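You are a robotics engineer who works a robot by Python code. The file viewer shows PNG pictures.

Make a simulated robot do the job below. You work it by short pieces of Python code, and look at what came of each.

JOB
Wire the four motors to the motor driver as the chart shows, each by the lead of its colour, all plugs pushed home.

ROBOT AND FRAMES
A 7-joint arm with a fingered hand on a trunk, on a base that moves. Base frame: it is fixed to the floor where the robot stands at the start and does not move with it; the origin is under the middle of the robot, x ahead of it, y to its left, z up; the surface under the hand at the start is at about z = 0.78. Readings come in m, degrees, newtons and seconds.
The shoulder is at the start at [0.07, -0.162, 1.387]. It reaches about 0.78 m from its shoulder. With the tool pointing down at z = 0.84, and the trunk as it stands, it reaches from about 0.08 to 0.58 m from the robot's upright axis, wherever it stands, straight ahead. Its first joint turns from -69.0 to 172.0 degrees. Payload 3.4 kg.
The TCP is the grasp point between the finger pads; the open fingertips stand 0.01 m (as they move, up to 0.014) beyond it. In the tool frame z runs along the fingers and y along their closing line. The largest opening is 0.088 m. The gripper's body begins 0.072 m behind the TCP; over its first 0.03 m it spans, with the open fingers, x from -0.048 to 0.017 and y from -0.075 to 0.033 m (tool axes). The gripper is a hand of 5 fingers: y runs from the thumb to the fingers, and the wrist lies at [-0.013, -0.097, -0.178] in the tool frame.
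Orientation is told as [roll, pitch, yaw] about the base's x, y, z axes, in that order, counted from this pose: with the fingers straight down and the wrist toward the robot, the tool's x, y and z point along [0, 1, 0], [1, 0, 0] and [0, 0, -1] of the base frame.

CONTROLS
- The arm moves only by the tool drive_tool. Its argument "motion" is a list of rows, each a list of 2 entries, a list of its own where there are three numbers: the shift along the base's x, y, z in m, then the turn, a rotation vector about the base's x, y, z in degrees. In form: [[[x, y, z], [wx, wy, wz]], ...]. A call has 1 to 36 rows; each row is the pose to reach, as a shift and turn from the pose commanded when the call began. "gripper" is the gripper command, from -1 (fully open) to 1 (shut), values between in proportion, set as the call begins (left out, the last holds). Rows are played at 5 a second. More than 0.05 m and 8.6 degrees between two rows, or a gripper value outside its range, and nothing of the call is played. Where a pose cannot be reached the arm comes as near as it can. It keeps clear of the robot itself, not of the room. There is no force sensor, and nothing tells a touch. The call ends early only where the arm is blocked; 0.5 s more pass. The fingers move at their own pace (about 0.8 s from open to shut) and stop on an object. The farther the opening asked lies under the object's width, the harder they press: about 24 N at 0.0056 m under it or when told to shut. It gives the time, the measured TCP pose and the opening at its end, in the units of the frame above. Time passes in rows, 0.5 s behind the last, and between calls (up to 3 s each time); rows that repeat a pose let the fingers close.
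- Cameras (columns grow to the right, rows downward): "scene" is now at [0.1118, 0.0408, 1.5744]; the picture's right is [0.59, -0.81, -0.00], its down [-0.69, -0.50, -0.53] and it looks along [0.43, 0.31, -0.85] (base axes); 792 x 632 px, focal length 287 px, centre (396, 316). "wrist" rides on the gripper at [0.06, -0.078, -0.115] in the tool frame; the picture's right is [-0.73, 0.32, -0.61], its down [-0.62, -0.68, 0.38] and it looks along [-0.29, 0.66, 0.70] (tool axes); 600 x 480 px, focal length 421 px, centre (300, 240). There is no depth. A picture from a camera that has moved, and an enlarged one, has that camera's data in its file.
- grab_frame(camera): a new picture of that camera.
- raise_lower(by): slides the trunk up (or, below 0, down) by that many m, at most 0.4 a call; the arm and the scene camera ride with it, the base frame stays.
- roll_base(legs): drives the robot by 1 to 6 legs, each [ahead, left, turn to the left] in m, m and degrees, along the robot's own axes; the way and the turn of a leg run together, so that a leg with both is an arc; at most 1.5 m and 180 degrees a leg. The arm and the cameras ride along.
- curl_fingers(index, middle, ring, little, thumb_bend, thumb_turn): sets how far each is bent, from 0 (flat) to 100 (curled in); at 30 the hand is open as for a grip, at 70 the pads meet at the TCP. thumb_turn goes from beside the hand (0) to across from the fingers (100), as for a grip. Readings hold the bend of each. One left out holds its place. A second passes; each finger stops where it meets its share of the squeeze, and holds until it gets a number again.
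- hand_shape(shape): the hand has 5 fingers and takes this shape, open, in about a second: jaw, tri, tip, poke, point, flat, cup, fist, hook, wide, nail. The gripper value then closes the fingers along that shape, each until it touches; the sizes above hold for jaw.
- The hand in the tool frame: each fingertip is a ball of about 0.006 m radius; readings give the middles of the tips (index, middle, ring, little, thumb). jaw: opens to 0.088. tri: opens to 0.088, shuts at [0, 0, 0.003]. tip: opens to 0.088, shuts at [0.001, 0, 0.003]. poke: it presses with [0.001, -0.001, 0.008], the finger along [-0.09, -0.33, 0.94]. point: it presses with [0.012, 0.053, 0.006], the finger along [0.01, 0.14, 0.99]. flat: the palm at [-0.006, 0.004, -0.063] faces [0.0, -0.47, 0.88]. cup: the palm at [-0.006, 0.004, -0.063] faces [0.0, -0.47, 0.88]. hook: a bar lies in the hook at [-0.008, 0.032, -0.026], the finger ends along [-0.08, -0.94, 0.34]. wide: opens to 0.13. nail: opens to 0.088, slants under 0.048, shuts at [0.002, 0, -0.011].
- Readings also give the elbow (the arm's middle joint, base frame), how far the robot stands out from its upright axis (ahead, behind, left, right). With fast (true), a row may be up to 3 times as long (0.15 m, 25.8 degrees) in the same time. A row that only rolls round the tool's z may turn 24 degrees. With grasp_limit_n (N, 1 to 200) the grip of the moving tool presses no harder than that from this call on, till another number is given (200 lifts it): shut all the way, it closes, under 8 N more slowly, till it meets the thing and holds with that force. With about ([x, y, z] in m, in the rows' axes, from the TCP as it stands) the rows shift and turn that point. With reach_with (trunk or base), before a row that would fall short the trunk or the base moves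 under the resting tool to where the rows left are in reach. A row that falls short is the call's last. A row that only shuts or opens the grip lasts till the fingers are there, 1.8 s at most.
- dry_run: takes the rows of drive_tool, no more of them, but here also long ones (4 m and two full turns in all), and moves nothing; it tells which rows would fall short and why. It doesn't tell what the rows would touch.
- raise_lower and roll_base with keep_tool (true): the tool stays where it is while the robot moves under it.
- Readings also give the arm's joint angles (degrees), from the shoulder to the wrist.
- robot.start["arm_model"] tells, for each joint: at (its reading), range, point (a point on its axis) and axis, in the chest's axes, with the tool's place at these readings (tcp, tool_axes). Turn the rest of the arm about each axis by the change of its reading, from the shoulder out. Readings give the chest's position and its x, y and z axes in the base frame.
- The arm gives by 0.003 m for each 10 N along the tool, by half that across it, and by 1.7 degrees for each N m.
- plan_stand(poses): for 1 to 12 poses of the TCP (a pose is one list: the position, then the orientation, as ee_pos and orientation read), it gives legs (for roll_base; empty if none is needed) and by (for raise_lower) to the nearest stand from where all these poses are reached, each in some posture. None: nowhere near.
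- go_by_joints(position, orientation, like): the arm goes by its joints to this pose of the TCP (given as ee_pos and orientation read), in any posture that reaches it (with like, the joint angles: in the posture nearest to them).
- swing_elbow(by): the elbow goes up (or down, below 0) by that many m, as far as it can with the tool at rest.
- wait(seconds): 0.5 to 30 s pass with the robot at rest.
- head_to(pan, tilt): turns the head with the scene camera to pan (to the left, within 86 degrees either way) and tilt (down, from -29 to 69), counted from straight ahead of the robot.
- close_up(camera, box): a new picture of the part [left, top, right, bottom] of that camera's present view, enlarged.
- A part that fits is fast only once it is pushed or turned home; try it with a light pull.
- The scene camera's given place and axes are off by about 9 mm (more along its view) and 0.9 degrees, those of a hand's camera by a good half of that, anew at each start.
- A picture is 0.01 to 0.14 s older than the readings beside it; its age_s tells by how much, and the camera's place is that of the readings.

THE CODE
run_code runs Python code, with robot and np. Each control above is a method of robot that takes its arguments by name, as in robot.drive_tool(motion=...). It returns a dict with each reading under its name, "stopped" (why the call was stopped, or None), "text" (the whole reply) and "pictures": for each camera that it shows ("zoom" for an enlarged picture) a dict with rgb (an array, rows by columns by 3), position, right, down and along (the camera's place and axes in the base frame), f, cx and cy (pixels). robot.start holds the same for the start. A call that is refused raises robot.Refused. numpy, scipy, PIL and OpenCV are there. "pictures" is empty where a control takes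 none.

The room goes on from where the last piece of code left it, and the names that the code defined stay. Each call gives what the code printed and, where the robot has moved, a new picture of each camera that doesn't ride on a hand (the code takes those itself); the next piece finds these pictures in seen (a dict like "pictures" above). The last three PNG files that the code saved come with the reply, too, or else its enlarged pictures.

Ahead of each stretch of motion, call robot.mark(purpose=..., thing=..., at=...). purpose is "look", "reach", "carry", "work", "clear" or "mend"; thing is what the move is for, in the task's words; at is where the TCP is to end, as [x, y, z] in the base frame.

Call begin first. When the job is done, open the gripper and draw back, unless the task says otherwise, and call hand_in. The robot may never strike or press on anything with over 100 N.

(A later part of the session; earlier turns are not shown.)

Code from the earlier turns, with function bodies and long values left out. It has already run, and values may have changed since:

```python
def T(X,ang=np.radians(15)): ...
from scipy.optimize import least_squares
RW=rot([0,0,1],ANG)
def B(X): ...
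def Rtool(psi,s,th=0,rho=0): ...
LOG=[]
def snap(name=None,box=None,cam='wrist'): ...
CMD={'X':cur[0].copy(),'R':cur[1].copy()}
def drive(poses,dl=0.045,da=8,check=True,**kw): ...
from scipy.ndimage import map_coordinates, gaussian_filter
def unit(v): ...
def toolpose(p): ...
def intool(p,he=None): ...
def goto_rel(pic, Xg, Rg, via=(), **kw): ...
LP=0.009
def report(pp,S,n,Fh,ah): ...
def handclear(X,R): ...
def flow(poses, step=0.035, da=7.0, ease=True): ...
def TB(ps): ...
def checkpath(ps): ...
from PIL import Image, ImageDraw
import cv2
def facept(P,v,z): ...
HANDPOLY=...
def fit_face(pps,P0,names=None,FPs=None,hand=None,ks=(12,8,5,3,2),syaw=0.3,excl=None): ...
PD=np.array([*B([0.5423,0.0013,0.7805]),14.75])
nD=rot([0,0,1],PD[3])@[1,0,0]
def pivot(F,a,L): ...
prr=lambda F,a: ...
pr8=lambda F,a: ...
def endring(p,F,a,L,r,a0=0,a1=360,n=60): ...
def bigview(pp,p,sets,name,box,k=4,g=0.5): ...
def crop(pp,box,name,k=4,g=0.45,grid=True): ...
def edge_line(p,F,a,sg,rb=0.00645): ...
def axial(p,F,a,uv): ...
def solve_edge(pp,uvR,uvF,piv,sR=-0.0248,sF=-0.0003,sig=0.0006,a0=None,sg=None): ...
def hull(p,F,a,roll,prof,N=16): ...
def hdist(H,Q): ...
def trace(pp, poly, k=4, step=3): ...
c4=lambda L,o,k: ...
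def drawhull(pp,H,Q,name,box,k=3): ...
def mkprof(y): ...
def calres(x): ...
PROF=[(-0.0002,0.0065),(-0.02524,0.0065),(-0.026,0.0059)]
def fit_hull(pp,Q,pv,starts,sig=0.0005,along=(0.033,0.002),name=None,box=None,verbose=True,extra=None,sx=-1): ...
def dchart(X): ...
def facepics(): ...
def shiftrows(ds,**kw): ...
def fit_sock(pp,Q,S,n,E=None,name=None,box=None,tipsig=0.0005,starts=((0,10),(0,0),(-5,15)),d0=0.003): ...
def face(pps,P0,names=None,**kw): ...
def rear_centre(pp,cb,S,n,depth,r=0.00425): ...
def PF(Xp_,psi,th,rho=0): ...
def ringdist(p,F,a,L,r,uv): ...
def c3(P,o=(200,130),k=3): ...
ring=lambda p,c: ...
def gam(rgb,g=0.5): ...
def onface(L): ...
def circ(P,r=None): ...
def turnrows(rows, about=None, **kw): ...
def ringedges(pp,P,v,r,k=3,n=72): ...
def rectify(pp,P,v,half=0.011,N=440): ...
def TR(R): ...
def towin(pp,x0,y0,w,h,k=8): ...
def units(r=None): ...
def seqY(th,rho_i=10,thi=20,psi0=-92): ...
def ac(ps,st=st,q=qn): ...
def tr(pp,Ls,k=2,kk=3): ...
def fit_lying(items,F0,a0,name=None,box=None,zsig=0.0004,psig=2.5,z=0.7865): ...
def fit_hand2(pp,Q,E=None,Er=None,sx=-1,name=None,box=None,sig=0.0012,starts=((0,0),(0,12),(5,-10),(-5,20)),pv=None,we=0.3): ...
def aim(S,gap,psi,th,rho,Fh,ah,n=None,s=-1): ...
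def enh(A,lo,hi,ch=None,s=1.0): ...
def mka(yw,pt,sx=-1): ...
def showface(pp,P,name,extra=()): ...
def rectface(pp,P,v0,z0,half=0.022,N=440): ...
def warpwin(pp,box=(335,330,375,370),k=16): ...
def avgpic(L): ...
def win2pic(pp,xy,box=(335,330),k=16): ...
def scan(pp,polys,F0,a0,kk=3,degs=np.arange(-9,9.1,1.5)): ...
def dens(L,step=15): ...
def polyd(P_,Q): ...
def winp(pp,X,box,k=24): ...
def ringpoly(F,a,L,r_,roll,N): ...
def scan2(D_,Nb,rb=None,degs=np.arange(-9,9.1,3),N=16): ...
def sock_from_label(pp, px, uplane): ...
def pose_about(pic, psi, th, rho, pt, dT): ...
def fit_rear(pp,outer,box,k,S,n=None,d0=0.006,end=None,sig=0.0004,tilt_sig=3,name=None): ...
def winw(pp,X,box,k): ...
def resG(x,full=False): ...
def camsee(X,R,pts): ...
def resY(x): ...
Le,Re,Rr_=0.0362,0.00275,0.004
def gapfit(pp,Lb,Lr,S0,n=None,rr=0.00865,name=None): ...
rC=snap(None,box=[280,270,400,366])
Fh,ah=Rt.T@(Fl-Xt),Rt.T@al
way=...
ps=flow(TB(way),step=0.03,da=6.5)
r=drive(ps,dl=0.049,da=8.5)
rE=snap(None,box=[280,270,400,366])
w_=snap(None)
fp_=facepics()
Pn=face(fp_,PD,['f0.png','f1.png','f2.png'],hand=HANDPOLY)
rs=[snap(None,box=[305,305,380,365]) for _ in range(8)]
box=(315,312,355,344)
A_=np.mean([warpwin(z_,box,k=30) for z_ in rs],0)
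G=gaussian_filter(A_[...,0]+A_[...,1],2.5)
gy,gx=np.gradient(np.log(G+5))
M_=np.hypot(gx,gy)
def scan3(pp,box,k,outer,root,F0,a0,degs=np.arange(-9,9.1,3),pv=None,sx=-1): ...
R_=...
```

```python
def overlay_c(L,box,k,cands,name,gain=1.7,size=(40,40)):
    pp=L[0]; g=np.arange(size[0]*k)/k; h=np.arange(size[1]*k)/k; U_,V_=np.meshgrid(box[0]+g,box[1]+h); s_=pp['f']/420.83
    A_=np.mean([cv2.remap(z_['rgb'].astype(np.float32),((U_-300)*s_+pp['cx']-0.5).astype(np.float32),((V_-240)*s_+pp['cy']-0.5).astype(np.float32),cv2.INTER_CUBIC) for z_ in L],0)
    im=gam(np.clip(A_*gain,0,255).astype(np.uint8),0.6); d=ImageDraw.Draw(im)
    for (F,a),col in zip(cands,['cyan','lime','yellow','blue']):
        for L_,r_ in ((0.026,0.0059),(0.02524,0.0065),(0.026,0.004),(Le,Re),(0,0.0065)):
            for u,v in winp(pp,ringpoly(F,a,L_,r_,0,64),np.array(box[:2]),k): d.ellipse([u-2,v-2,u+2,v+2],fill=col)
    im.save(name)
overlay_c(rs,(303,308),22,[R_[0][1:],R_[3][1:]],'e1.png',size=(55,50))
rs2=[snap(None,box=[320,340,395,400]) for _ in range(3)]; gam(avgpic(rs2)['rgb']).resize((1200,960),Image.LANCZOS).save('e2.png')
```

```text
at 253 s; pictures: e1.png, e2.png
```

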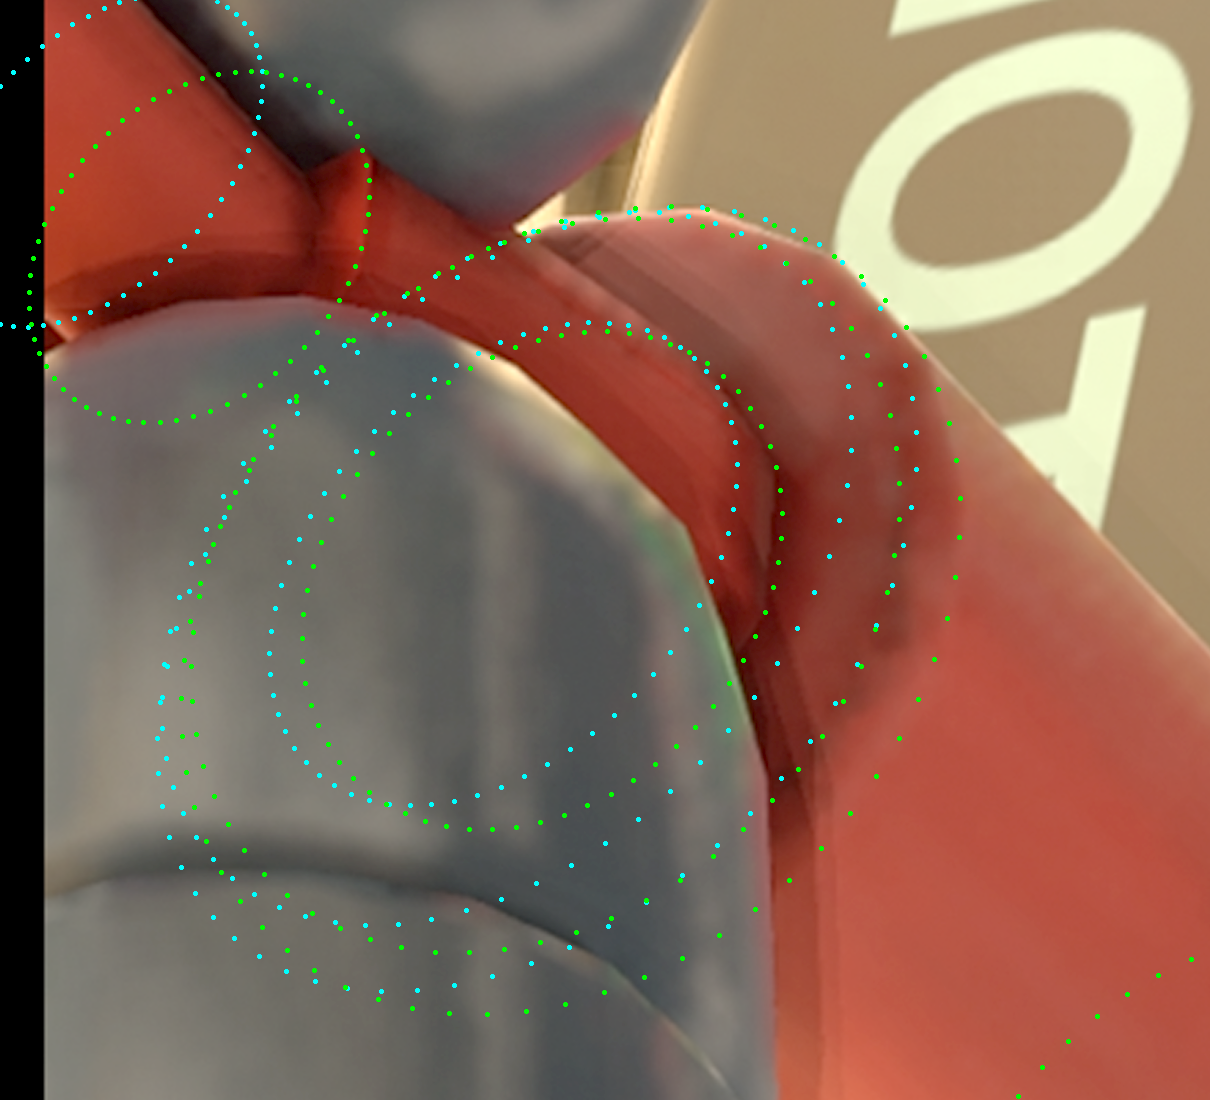

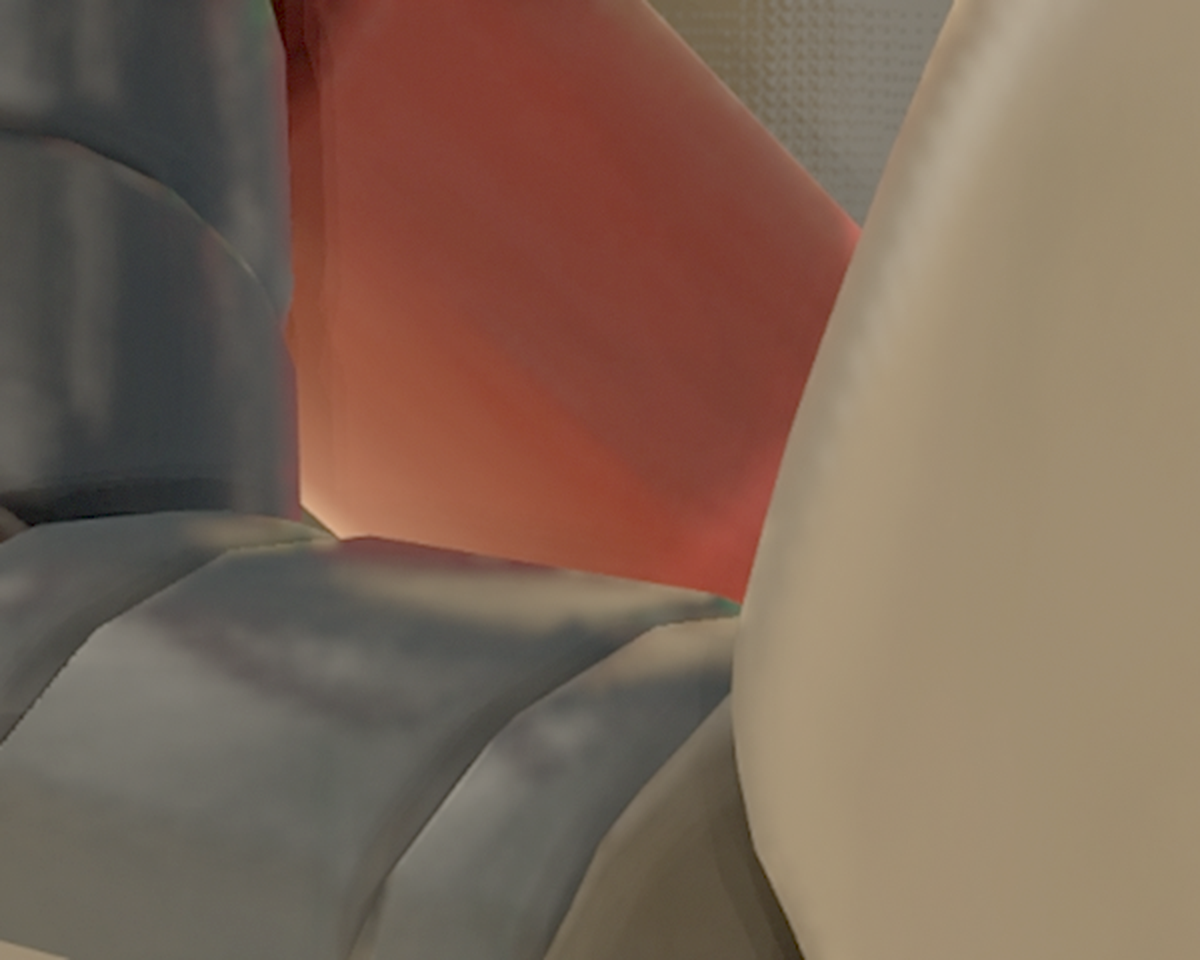

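```python
def cv(pts,b0,k0,b1,k1): return [tuple((np.array(q_)/k0+b0-np.array(b1))*k1) for q_ in pts]
o1=[(500,172),(605,165),(778,232),(1200,670)]+cv([(645,2),(860,230)],(320,340),16,(315,312),30)
o2=cv([(303,506),(321,522),(339,538)],(320,340),16,(315,312),30)
R_=scan3(rs[0],(315,312),30,[o1,o2],[(695,520),(685,690),(683,712),(650,765)],R_[3][1],R_[3][2],degs=np.arange(-4.5,4.6,1.5))
```

```text
-4.5 cost 27.9 yaw/pitch [ 6.9 17.4] rb 4.36 tip [-36.2   1.1   3.5] off [0.6 0.8 1.7] along 34.7
 -3.0 cost 20.4 yaw/pitch [ 7.9 18.4] rb 4.18 tip [-35.7   1.3   3.6] off [0.4 0.3 1.2] along 34.3
 -1.5 cost 15.4 yaw/pitch [ 8.9 19.5] rb 4.03 tip [-35.1   1.5   3.7] off [ 0.2 -0.2  0.7] along 33.9
  0.0 cost 13.6 yaw/pitch [ 9.9 20.6] rb 3.88 tip [-34.5   1.7   3.8] off [-0.1 -0.7  0.1] along 33.4
  1.5 cost 13.9 yaw/pitch [10.9 21.6] rb 3.75 tip [-33.9   1.8   3.8] off [-0.4 -1.2 -0.4] along 32.8
  3.0 cost 16.1 yaw/pitch [11.9 22.7] rb 3.63 tip [-33.3   1.9   3.8] off [-0.7 -1.6 -0.8] along 32.2
  4.5 cost 22.4 yaw/pitch [12.9 23.7] rb 3.53 tip [-32.5   2.    3.8] off [-1.1 -2.1 -1.3] along 31.5
at 253 s; pictures: none, as the robot has not moved
```

```python
ah=mka(9.2,19.8); Fh=np.array([-0.0349,0.0016,0.0037])-LP*ah
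S3n=facept(Pn,-0.024,0.045); report(rs[0],S3n,nD,Fh,ah)
def square(ah,rho,n=None,sx=-1):
    n=T(nD if n is None else n)
    s=least_squares(lambda x:(Rtool(x[0],sx,x[1],rho)@ah-n)[1:],[0,15]); return s.x
for rho in (4,8,12):
    psi,th=square(ah,rho); Xg,Rg=aim(S3n,0.003,psi,th,rho,Fh,ah); print(rho,round(psi,1),round(th,1),T(Xg),handclear(T(Xg),RW.T@Rg),handclear(T(Xg)+[0.016,0,0],RW.T@Rg))
rho=6; psi,th=square(ah,rho); Xg,Rg=aim(S3n,0.003,psi,th,rho,Fh,ah)
r=goto_rel(rs[0],Xg,Rg,dl=0.006,da=5); snap(None)
fp_=facepics(); Pn=face(fp_,Pn,['f0.png','f1.png','f2.png'],hand=HANDPOLY); S3n=facept(Pn,-0.024,0.045); report(fp_[0],S3n,nD,Fh,ah); print(r['fingertips'])
rs=[snap(None,box=[305,305,395,377]) for _ in range(4)]; overlay_c(rs,(305,308),16,[(Fh,ah)],'e1.png',size=(75,68))
```

```text
pin tip vs socket mm: along -14.9 left 6.4 up -3.9 | axis yaw 14.0 pitch -3.5
4 -9.5 19.4 [ 0.5067 -0.0169  0.8169] {'cam': 52, 'bar': 75, 'little': 10, 'palm': 32, 'fing': 36} {'cam': 61, 'bar': 84, 'little': -4, 'palm': 21, 'fing': 20}
8 -9.5 18.8 [ 0.5067 -0.0163  0.8172] {'cam': 58, 'bar': 81, 'little': 10, 'palm': 33, 'fing': 36} {'cam': 66, 'bar': 89, 'little': -3, 'palm': 22, 'fing': 20}
12 -9.7 18.1 [ 0.5067 -0.0157  0.8176] {'cam': 63, 'bar': 87, 'little': 10, 'palm': 33, 'fing': 36} {'cam': 71, 'bar': 95, 'little': -3, 'palm': 23, 'fing': 20}
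t 254.0 stopped None tcp(T) [ 0.5055 -0.0183  0.8151] ori [-18.9, -6.1, 95.2] w 0.0 q [30.3, 62.6, -64.4, 117.1, 11.6, -47.3, 38.5]
   elbow(T) [ 0.4707 -0.3719  1.0555] base [0.0981, -0.2015, 64.7] chest z 1.1929 bend [76.0, 99.0, 100.0, 100.0, 50.0, 100.0]
<string>:19: RuntimeWarning: invalid value encountered in sqrt
Traceback (most recent call last):
  File "code330", line 10, in <module>
    fp_=facepics(); Pn=face(fp_,Pn,['f0.png','f1.png','f2.png'],hand=HANDPOLY); S3n=facept(Pn,-0.024,0.045); report(fp_[0],S3n,nD,Fh,ah); print(r['fingertips'])
                       ~~~~^^^^^^^^^^^^^^^^^^^^^^^^^^^^^^^^^^^^^^^^^^^^^^^^^^^
  File "code183", line 11, in face
    out.sort(key=lambda o:o[0]); return fit_face(pps,out[0][1],names,ks=(4,3,2),**kw)
                                        ~~~~~~~~^^^^^^^^^^^^^^^^^^^^^^^^^^^^^^^^^^^^^
numpy.linalg.LinAlgError: Singular matrix
at 254 s; pictures: scene, f0.png, f1.png, f2.png
```

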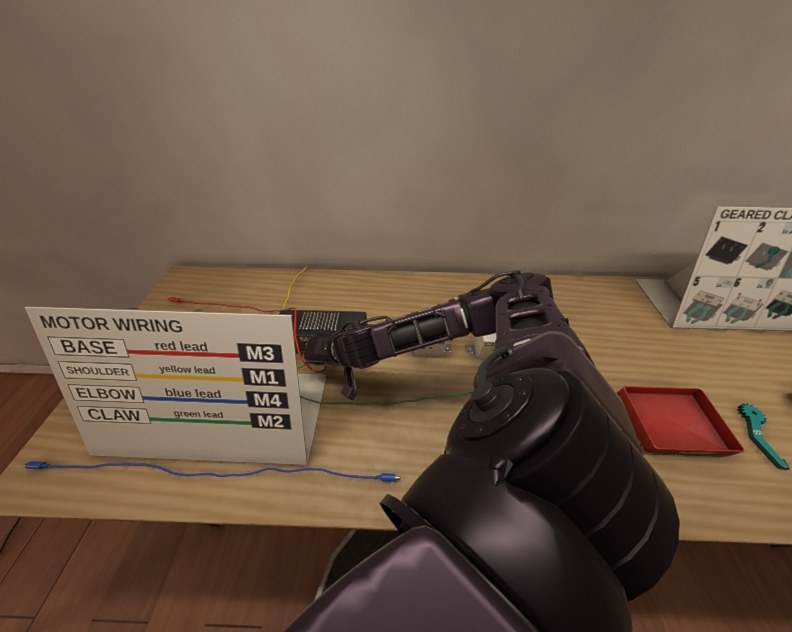

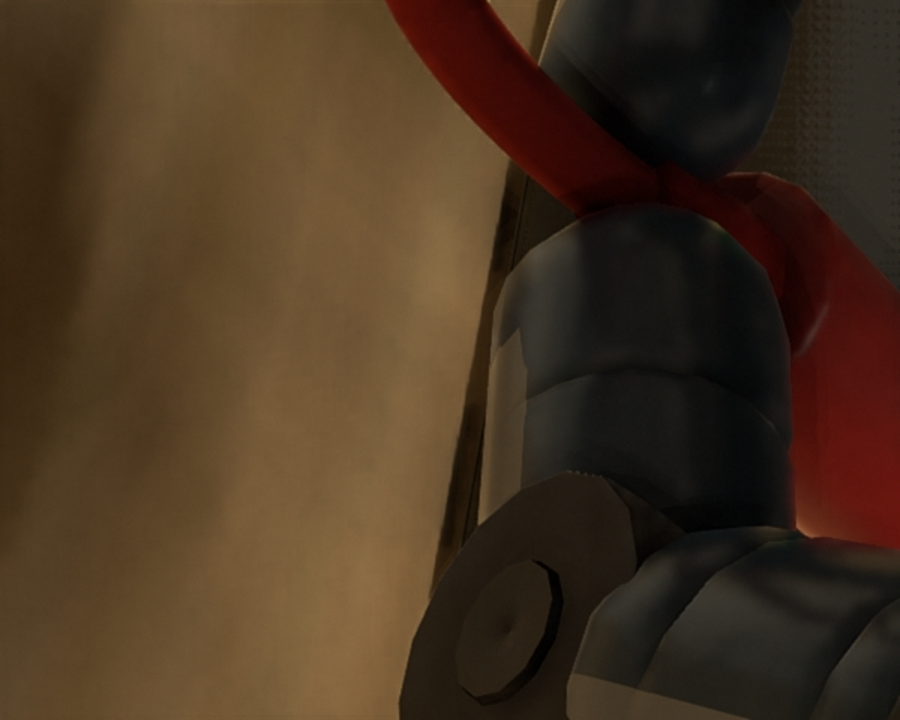

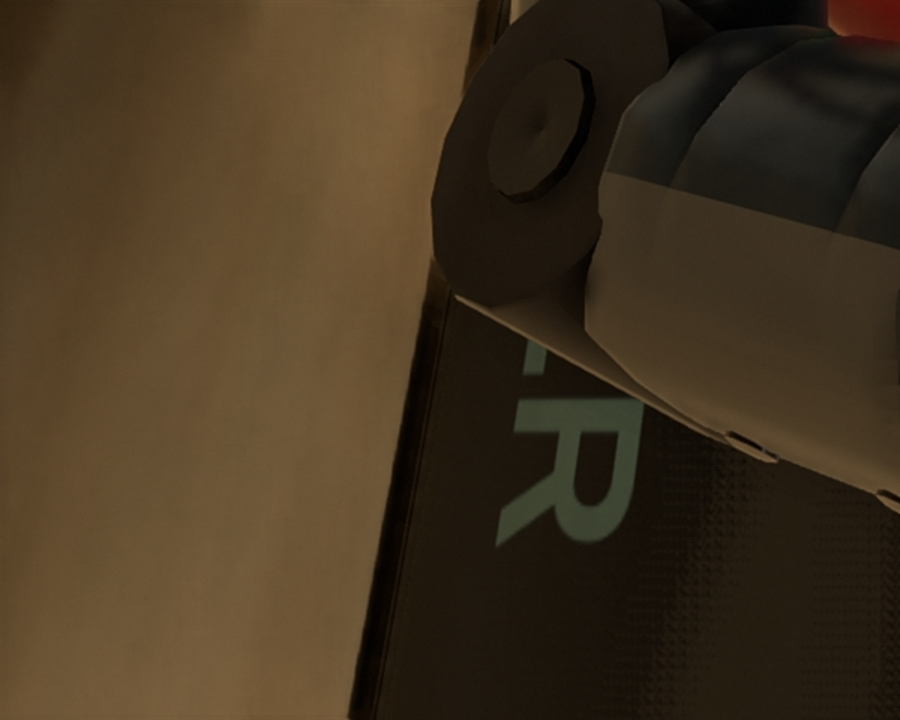

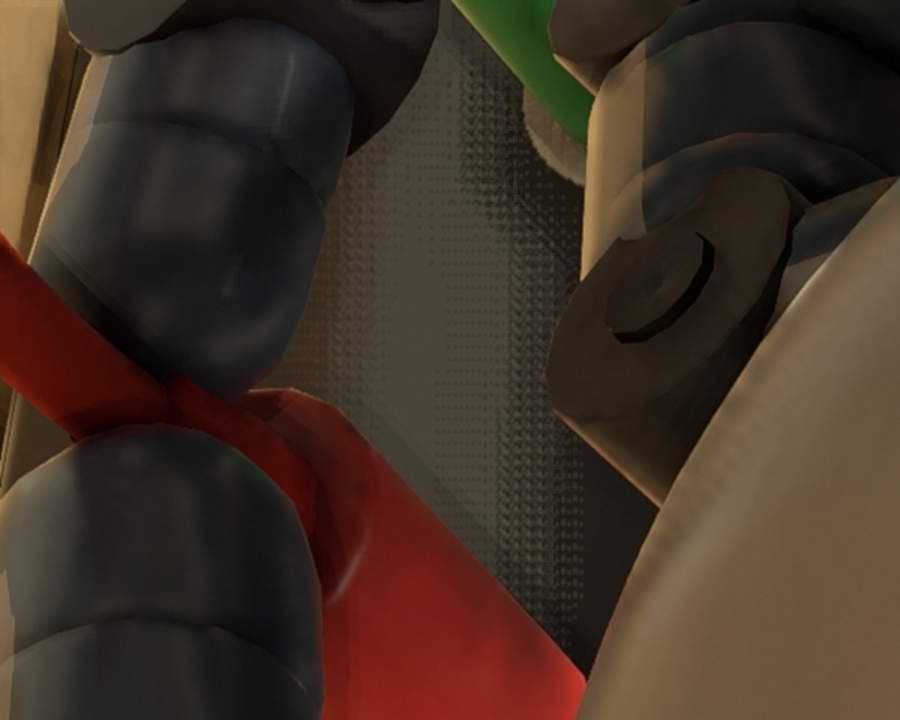

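```python
def brightpic(pp,g=2.2):
    q=dict(pp); q['rgb']=np.clip(pp['rgb'].astype(float)*g,0,255).astype(np.uint8); return q
w_=snap(None); showface(w_,Pn,'f0.png')
fp_=[brightpic(avgpic([snap(None,box=b_) for _ in range(3)])) for b_ in ([260,400,360,480],[340,400,440,480],[330,255,405,315])]
try:
    Pn2=face(fp_,Pn,None,hand=HANDPOLY); S3n=facept(Pn2,-0.024,0.045); report(fp_[0],S3n,nD,Fh,ah)
except Exception as e: print(e)
rs=[snap(None,box=[305,305,395,377]) for _ in range(6)]; overlay_c(rs,(305,308),16,[(Fh,ah)],'e1.png',size=(75,68))
```

```text
list index out of range
at 254 s; pictures: f0.png, e1.png
```

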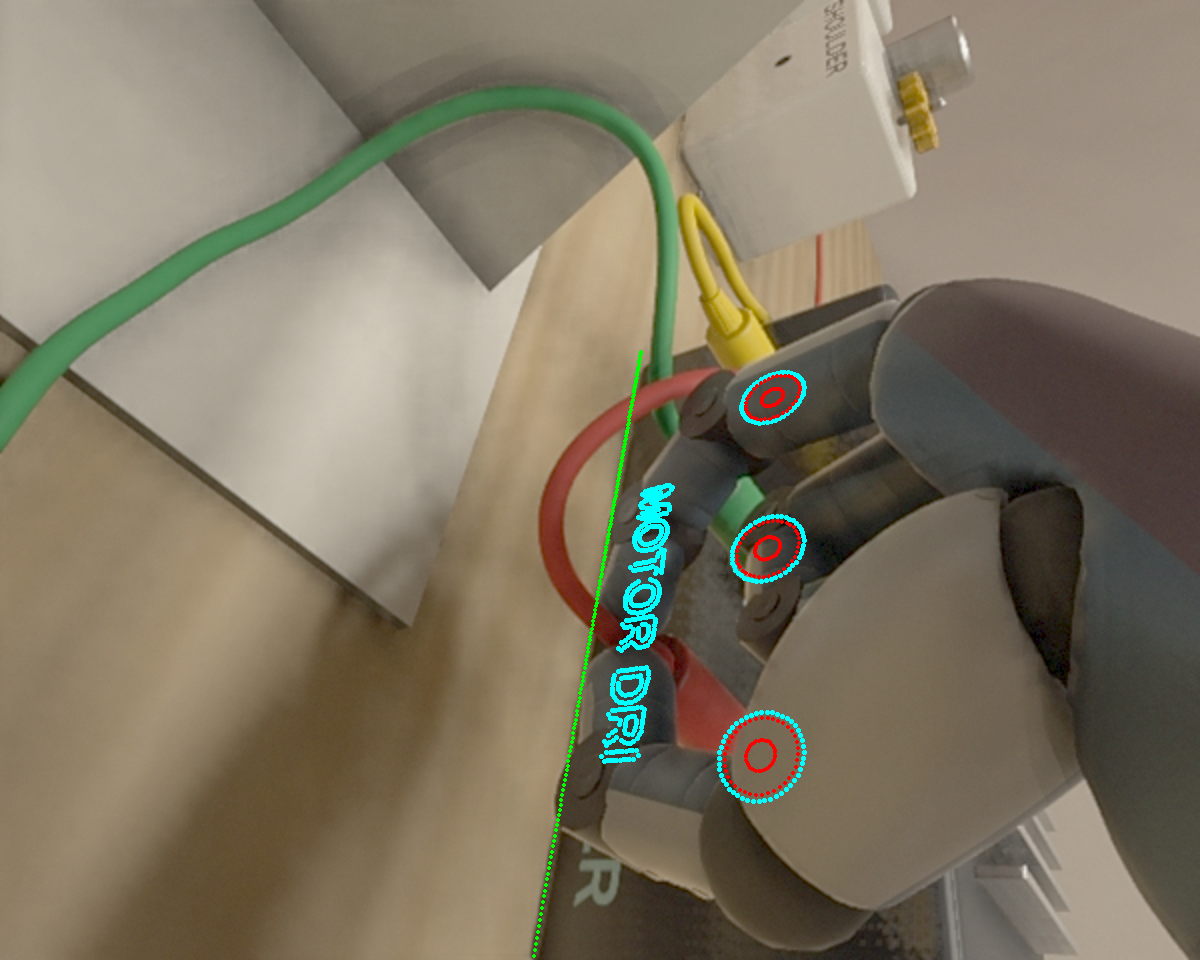

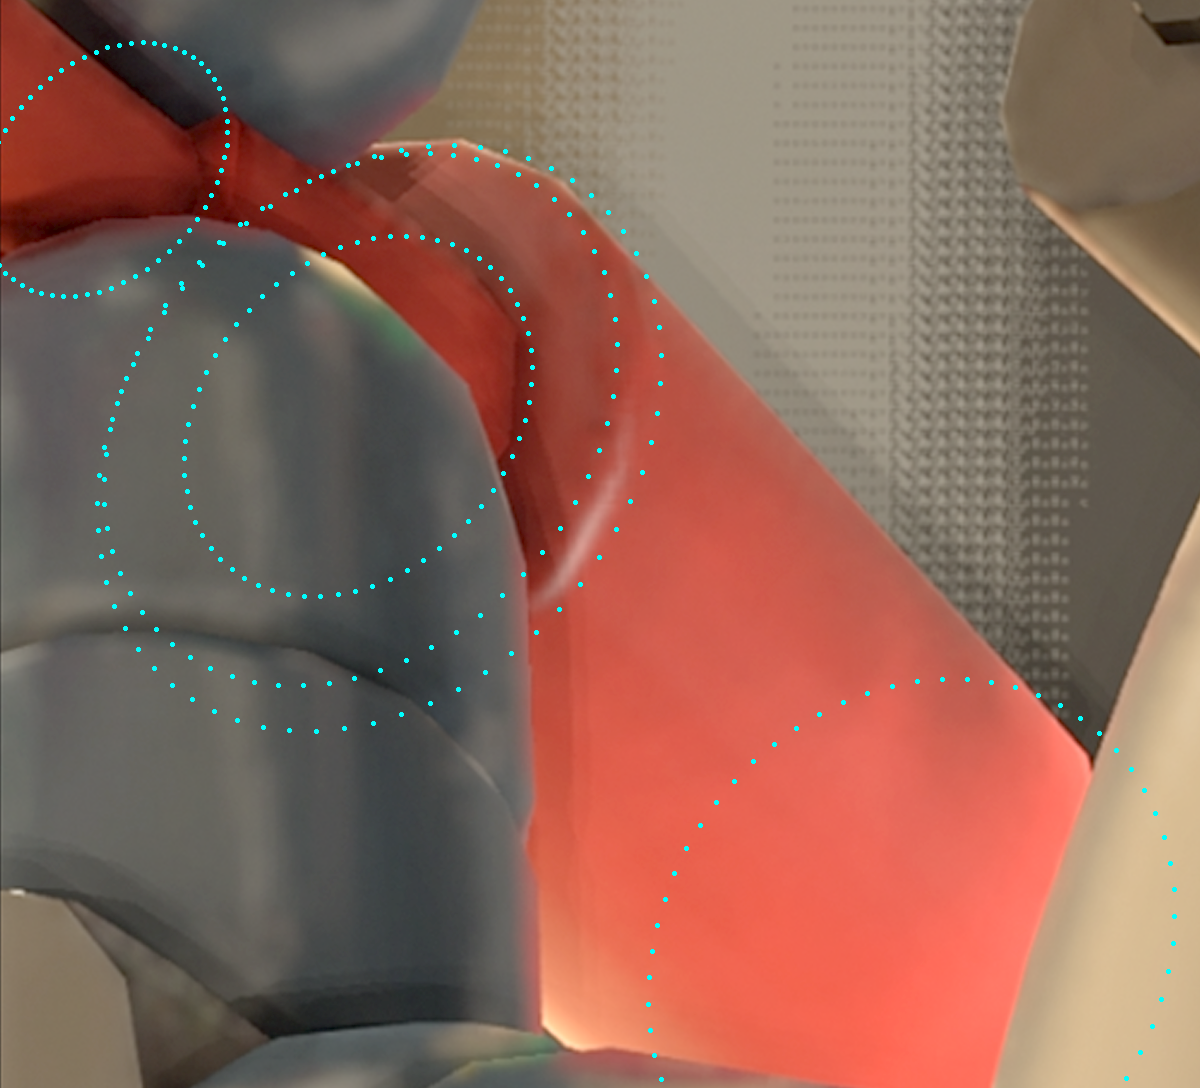

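```python
R_=scan3(rs[0],(305,308),16,[[(385,145),(460,139),(560,182),(1088,757),(1092,772)],[(545,1027),(556,1037),(568,1048)]],[(517,330),(515,420),(500,458)],Fh,ah,degs=np.arange(-4.5,4.6,1.5))
old=[p_ for p_ in LOG if p_['cam']=='wrist' and abs(T(p_['tcp'])[0]-0.4937)<2e-4 and abs(T(p_['tcp'])[1]+0.0187)<2e-4]; print([(round(p_['f']),round(p_['cx']),round(p_['cy'])) for p_ in old][:8])
o_=[p_ for p_ in old if round(p_['f'])==1804][1]
a1=rectface(o_,Pn,-0.042,0.013,half=0.011); a2=rectface(fp_[0],Pn,-0.042,0.013,half=0.011)
W_=Image.new('RGB',(1320,440)); W_.paste(a1,(0,0)); W_.paste(a2,(440,0)); W_.paste(rectface(fp_[2],Pn,0.024,0.045,half=0.011),(880,0)); W_.save('r1.png')
```

```text
-4.5 cost 33.8 yaw/pitch [ 7.5 18.9] rb 4.54 tip [-36.1   2.3   5.6] off [1.1 1.4 2.5] along 35.5
 -3.0 cost 27.7 yaw/pitch [ 8.5 19.9] rb 4.36 tip [-35.5   2.4   5.6] off [0.8 0.8 1.9] along 35.0
 -1.5 cost 22.9 yaw/pitch [ 9.5 21. ] rb 4.20 tip [-34.8   2.5   5.6] off [0.6 0.3 1.3] along 34.5
  0.0 cost 12.6 yaw/pitch [10.5 22. ] rb 4.03 tip [-34.2   2.6   5.5] off [ 0.2 -0.3  0.7] along 33.8
  1.5 cost 52.1 yaw/pitch [11.5 23.1] rb 3.86 tip [-33.3   2.4   5. ] off [-0.3 -1.  -0.1] along 32.8
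  3.0 cost 183.0 yaw/pitch [12.6 24.1] rb 3.75 tip [-32.4   2.3   4.7] off [-0.7 -1.7 -0.7] along 31.8
  4.5 cost 430.9 yaw/pitch [13.6 25.1] rb 3.65 tip [-31.3   1.9   4.1] off [-1.3 -2.4 -1.4] along 30.5
[(421, 300, 240), (2104, 100, -150), (421, 300, 240), (1804, 364, -214), (1804, 386, -549), (2104, 25, -125), (3367, -40, -520), (3367, -40, -520)]
at 254 s; pictures: r1.png
```

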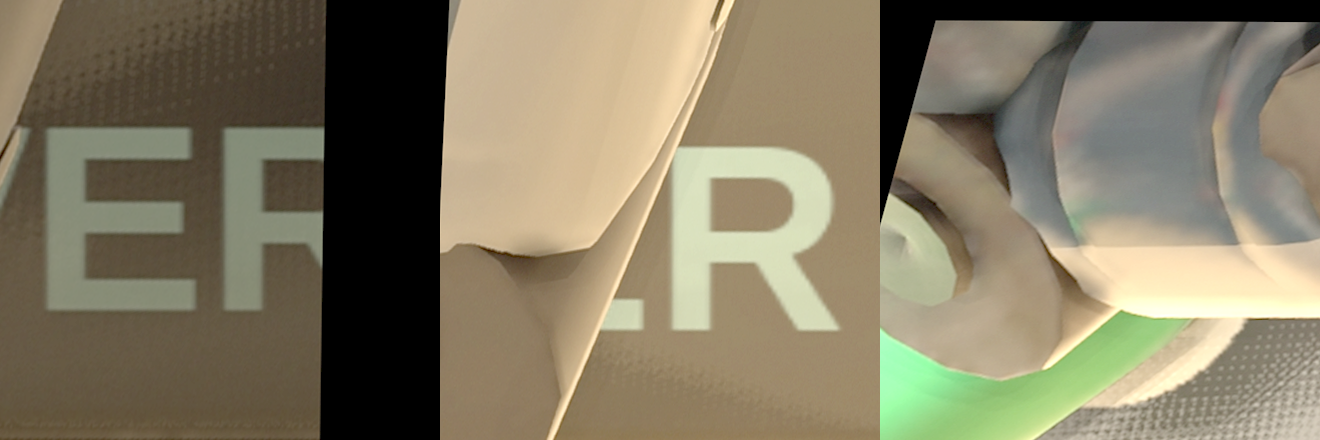

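```python
Fh,ah=R_[3][1],R_[3][2]
S3m=S3n+B([-0.0004,-0.0003,-0.0005]); report(rs[0],S3m,nD,Fh,ah)
print(square(ah,6),T(CMD['X']))
```

```text
pin tip vs socket mm: along -3.4 left 0.3 up -2.9 | axis yaw 1.3 pitch -2.4
[-10.8397  21.3031] [ 0.5053 -0.0178  0.816 ]
at 254 s; pictures: none, as the robot has not moved
```

```python
REF=np.array(robot.grab_frame(camera='scene')['pictures']['scene']['position'])
robot.mark(purpose='work',thing='red lead plug into driver socket M3',at=[float(v) for v in CMD['X']+B([0.016,0,0])])
r=shiftrows([[0.0005,-0.0003,0.003],[0.0015,-0.0003,0.003],[0.0035,-0.0003,0.003],[0.0055,-0.0003,0.003],[0.0072,-0.0003,0.003]]); snap(None); print(units(),r['fingertips'])
rs=[snap(None,box=[305,305,395,377]) for _ in range(4)]; overlay_c(rs,(305,308),16,[(Fh,ah)],'e1.png',size=(75,68))
fR=brightpic(snap(None,box=[260,385,360,465])); fM=brightpic(snap(None,box=[330,235,405,295]))
W_=Image.new('RGB',(880,440)); W_.paste(rectface(fR,Pn,-0.042,0.013,half=0.011),(0,0)); W_.paste(rectface(fM,Pn,0.024,0.045,half=0.011),(440,0)); W_.save('r1.png')
report(rs[0],S3m,nD,Fh,ah)
```

```text
t 255.2 stopped None tcp(T) [ 0.5109 -0.0188  0.8184] ori [-18.7, -6.1, 95.5] w 0.0 q [31.1, 63.1, -64.3, 116.5, 13.1, -46.4, 37.5]
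   elbow(T) [ 0.4716 -0.3736  1.0615] base [0.0981, -0.2015, 64.7] chest z 1.193 bend [77.0, 99.0, 100.0, 100.0, 50.0, 100.0]
[-1.  -0.2  0.1] [[0.0067, 0.0022, -0.0106], [-0.007, -0.002, -0.0481], [-0.0209, -0.0036, -0.0543], [-0.0305, -0.0044, -0.0583], [0.0033, -0.0118, -0.0125]]
pin tip vs socket mm: along 1.6 left 0.3 up 0.4 | axis yaw 1.5 pitch -2.6
at 255 s; pictures: scene, e1.png, r1.png
```

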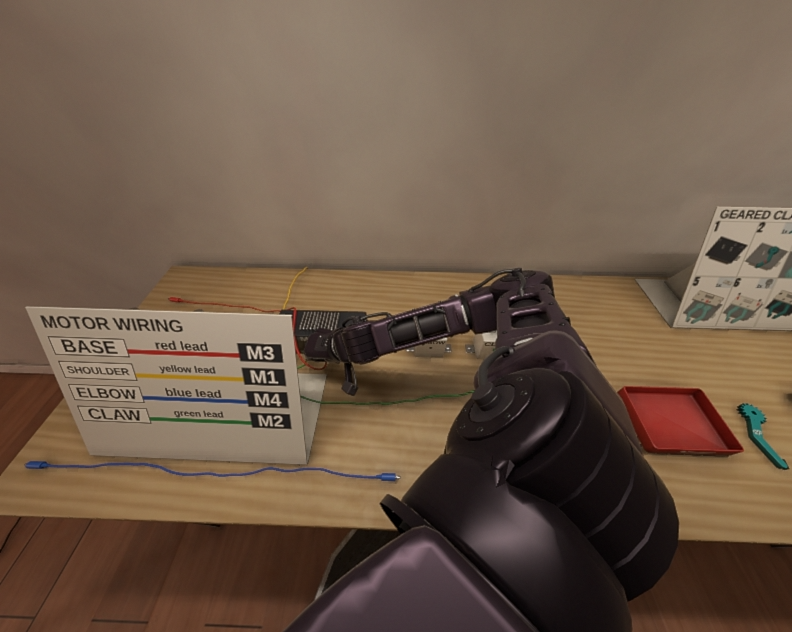

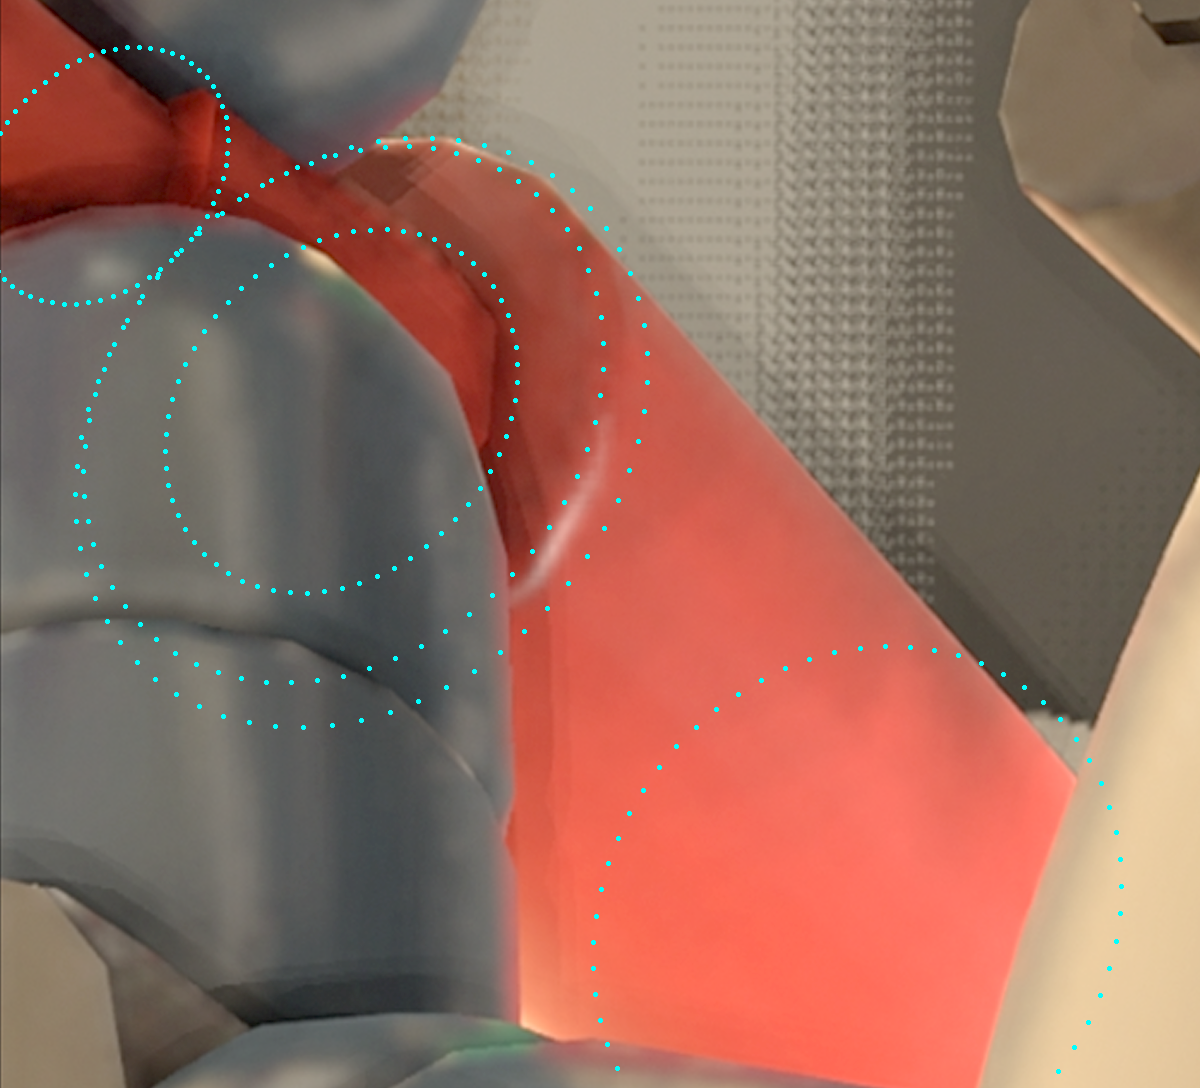

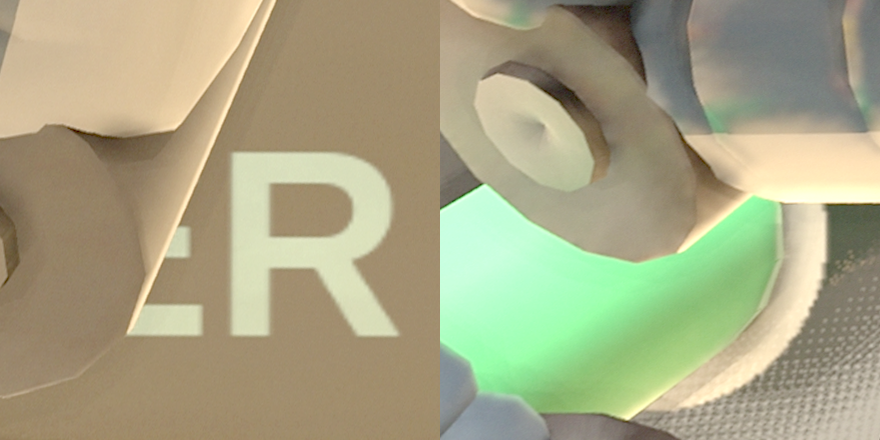

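```python
R_=scan3(rs[0],(305,308),16,[[(390,140),(448,138),(545,177),(1076,780)]],[(497,315),(492,400),(487,440)],Fh,ah,degs=np.arange(-4.5,4.6,1.5))
Xt,Rt=toolpose(rs[0])
for c_,F,a in R_[1:5]:
    for dep in (0,0.0027):
        Sx=F+(LP-dep)*a; uv=winp(rs[0],ringpoly(Sx,Rt.T@nD,0,0.00865,0,200),np.array((305,308)),16)
        print(np.degrees(np.arcsin(a[1:])).round(1),dep,'ring dist mm',(polyd(uv,np.array([(1030,713),(1060,716),(1090,724)],float))/16/2.9).round(1),'S',T(Xt+Rt@Sx))
print('S3m',T(S3m))
```

```text
-4.5 cost 11.1 yaw/pitch [ 6.5 19.1] rb 4.30 tip [-33.1  -1.6   1.7] off [-0.2 -1.4  0. ] along 31.4
 -3.0 cost 8.9 yaw/pitch [ 7.5 20.2] rb 4.16 tip [-33.   -0.9   2.5] off [-0.2 -1.4 -0. ] along 31.6
 -1.5 cost 7.1 yaw/pitch [ 8.6 21.2] rb 4.01 tip [-33.1   0.1   3.5] off [-0.2 -1.3  0.1] along 32.2
  0.0 cost 4.6 yaw/pitch [ 9.6 22.3] rb 3.89 tip [-33.1   1.1   4.6] off [-0.1 -1.1  0.3] along 32.8
  1.5 cost 11.0 yaw/pitch [10.6 23.3] rb 3.80 tip [-31.4  -0.1   2.9] off [-1.  -2.5 -1.1] along 30.3
  3.0 cost 34.0 yaw/pitch [11.6 24.3] rb 3.73 tip [-29.6  -1.3   1.2] off [-2.  -3.9 -2.4] along 27.6
  4.5 cost 75.9 yaw/pitch [12.6 25.4] rb 3.69 tip [-27.6  -2.7  -0.8] off [-3.1 -5.3 -3.6] along 24.6
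[ 7.5 20.2] 0 ring dist mm [-1.8 -1.7 -1.5] S [ 0.5421 -0.0248  0.8271]
[ 7.5 20.2] 0.0027 ring dist mm [-0.6 -0.6 -0.5] S [ 0.5394 -0.0247  0.8271]
[ 8.6 21.2] 0 ring dist mm [-1.3 -1.2 -1. ] S [ 0.5427 -0.0238  0.8262]
[ 8.6 21.2] 0.0027 ring dist mm [-0.2 -0.1 -0.1] S [ 0.54   -0.0238  0.8263]
[ 9.6 22.3] 0 ring dist mm [-0.7 -0.6 -0.5] S [ 0.5433 -0.0228  0.8254]
[ 9.6 22.3] 0.0027 ring dist mm [0.3 0.3 0.3] S [ 0.5406 -0.0228  0.8255]
[10.6 23.3] 0 ring dist mm [-0.5 -0.4 -0.3] S [ 0.5409 -0.0237  0.8262]
[10.6 23.3] 0.0027 ring dist mm [0.5 0.5 0.4] S [ 0.5382 -0.0238  0.8264]
S3m [ 0.5432 -0.0218  0.8246]
at 255 s; pictures: none, as the robot has not moved
```

```python
ah=mka(9.1,21.7); Fh=np.array([-0.0331,0.0006,0.004])-LP*ah
piv=Fh-0.0325*ah; S3p=Xt+Rt@(Fh+(LP-0.0027)*ah); print(piv,'pivot',T(Xt+Rt@piv),'S',T(S3p)); report(rs[0],S3p,nD,Fh,ah)
for psi,th,rho in ((-9.5,24,6),(-9.5,28,6),(-5,28,6),(-5,28,11),(-3,30,8),(0,27,8)):
    R=Rtool(psi,-1,th,rho); X=T(S3p)+[-0.028,0,0]-R@piv
    print(psi,th,rho,X.round(4),handclear(X,R),'thumb ahead of index %.1f'%(1e3*(R@(rs[0]['tips'][4]-rs[0]['tips'][0]))[0]))
```

```text
[ 0.0049 -0.006  -0.0113] pivot [ 0.5015 -0.0231  0.8275] S [ 0.5403 -0.0233  0.826 ]
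pin tip vs socket mm: along 2.7 left 0.0 up -0.1 | axis yaw 0.0 pitch -2.3
-9.5 24 6 [ 0.5223 -0.0181  0.8183] {'cam': 60, 'bar': 83, 'little': 1, 'palm': 26, 'fing': 22} thumb ahead of index -0.1
-9.5 28 6 [ 0.5229 -0.0182  0.8189] {'cam': 58, 'bar': 80, 'little': 4, 'palm': 29, 'fing': 22} thumb ahead of index -0.3
-5 28 6 [ 0.5225 -0.0174  0.8189] {'cam': 68, 'bar': 89, 'little': 5, 'palm': 30, 'fing': 24} thumb ahead of index 0.9
-5 28 11 [ 0.5225 -0.0168  0.8195] {'cam': 73, 'bar': 95, 'little': 6, 'palm': 32, 'fing': 24} thumb ahead of index 0.8
-3 30 8 [ 0.5225 -0.0169  0.8195] {'cam': 73, 'bar': 95, 'little': 7, 'palm': 33, 'fing': 25} thumb ahead of index 1.2
0 27 8 [ 0.5218 -0.0163  0.819 ] {'cam': 81, 'bar': 102, 'little': 5, 'palm': 32, 'fing': 24} thumb ahead of index 2.2
at 255 s; pictures: none, as the robot has not moved
```

```python
ps=[pose_about(rs[0],-9.5+3.5*s_,18.8+9.2*s_,6+2*s_,piv,[du,0,-0.0014*min(1,2*s_)]) for s_,du in ((0.33,0.0005),(0.66,0.0015),(1,0.0035),(1,0.0065))]
checkpath(ps)
r=drive(ps,dl=0.049,da=8.5); snap(None); print(units(),r['fingertips'])
rs=[snap(None,box=[295,295,385,367]) for _ in range(4)]; overlay_c(rs,(295,297),16,[],'e1.png',size=(80,70))
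Xt,Rt=toolpose(rs[0]); print('pivot',T(Xt+Rt@piv),'cmd',T(CMD['X']))
w_=snap(None); showface(w_,Pn,'f0.png')
```

```text
4 rows; end q [ 28.  63. -64. 117.   0. -47.  38.] margin 27 armclear 0.062 err 0.0000 {'cam': 60, 'bar': 83, 'little': 7, 'palm': 32, 'fing': 26}
t 256.3 stopped None tcp(T) [ 0.5157 -0.0175  0.8204] ori [-27.8, -8.0, 99.0] w 0.0005 q [27.8, 61.9, -63.8, 117.3, 0.6, -48.3, 37.9]
   elbow(T) [ 0.4659 -0.3701  1.0513] base [0.0981, -0.2015, 64.7] chest z 1.1936 bend [76.0, 99.0, 100.0, 100.0, 50.0, 100.0]
[-2.2 -0.   0.2] [[0.0067, 0.0022, -0.0106], [-0.007, -0.002, -0.0481], [-0.0209, -0.0036, -0.0543], [-0.0305, -0.0044, -0.0583], [0.0042, -0.0122, -0.0114]]
pivot [ 0.5057 -0.022   0.8273] cmd [ 0.52   -0.0176  0.8193]
at 256 s; pictures: scene, e1.png, f0.png
```

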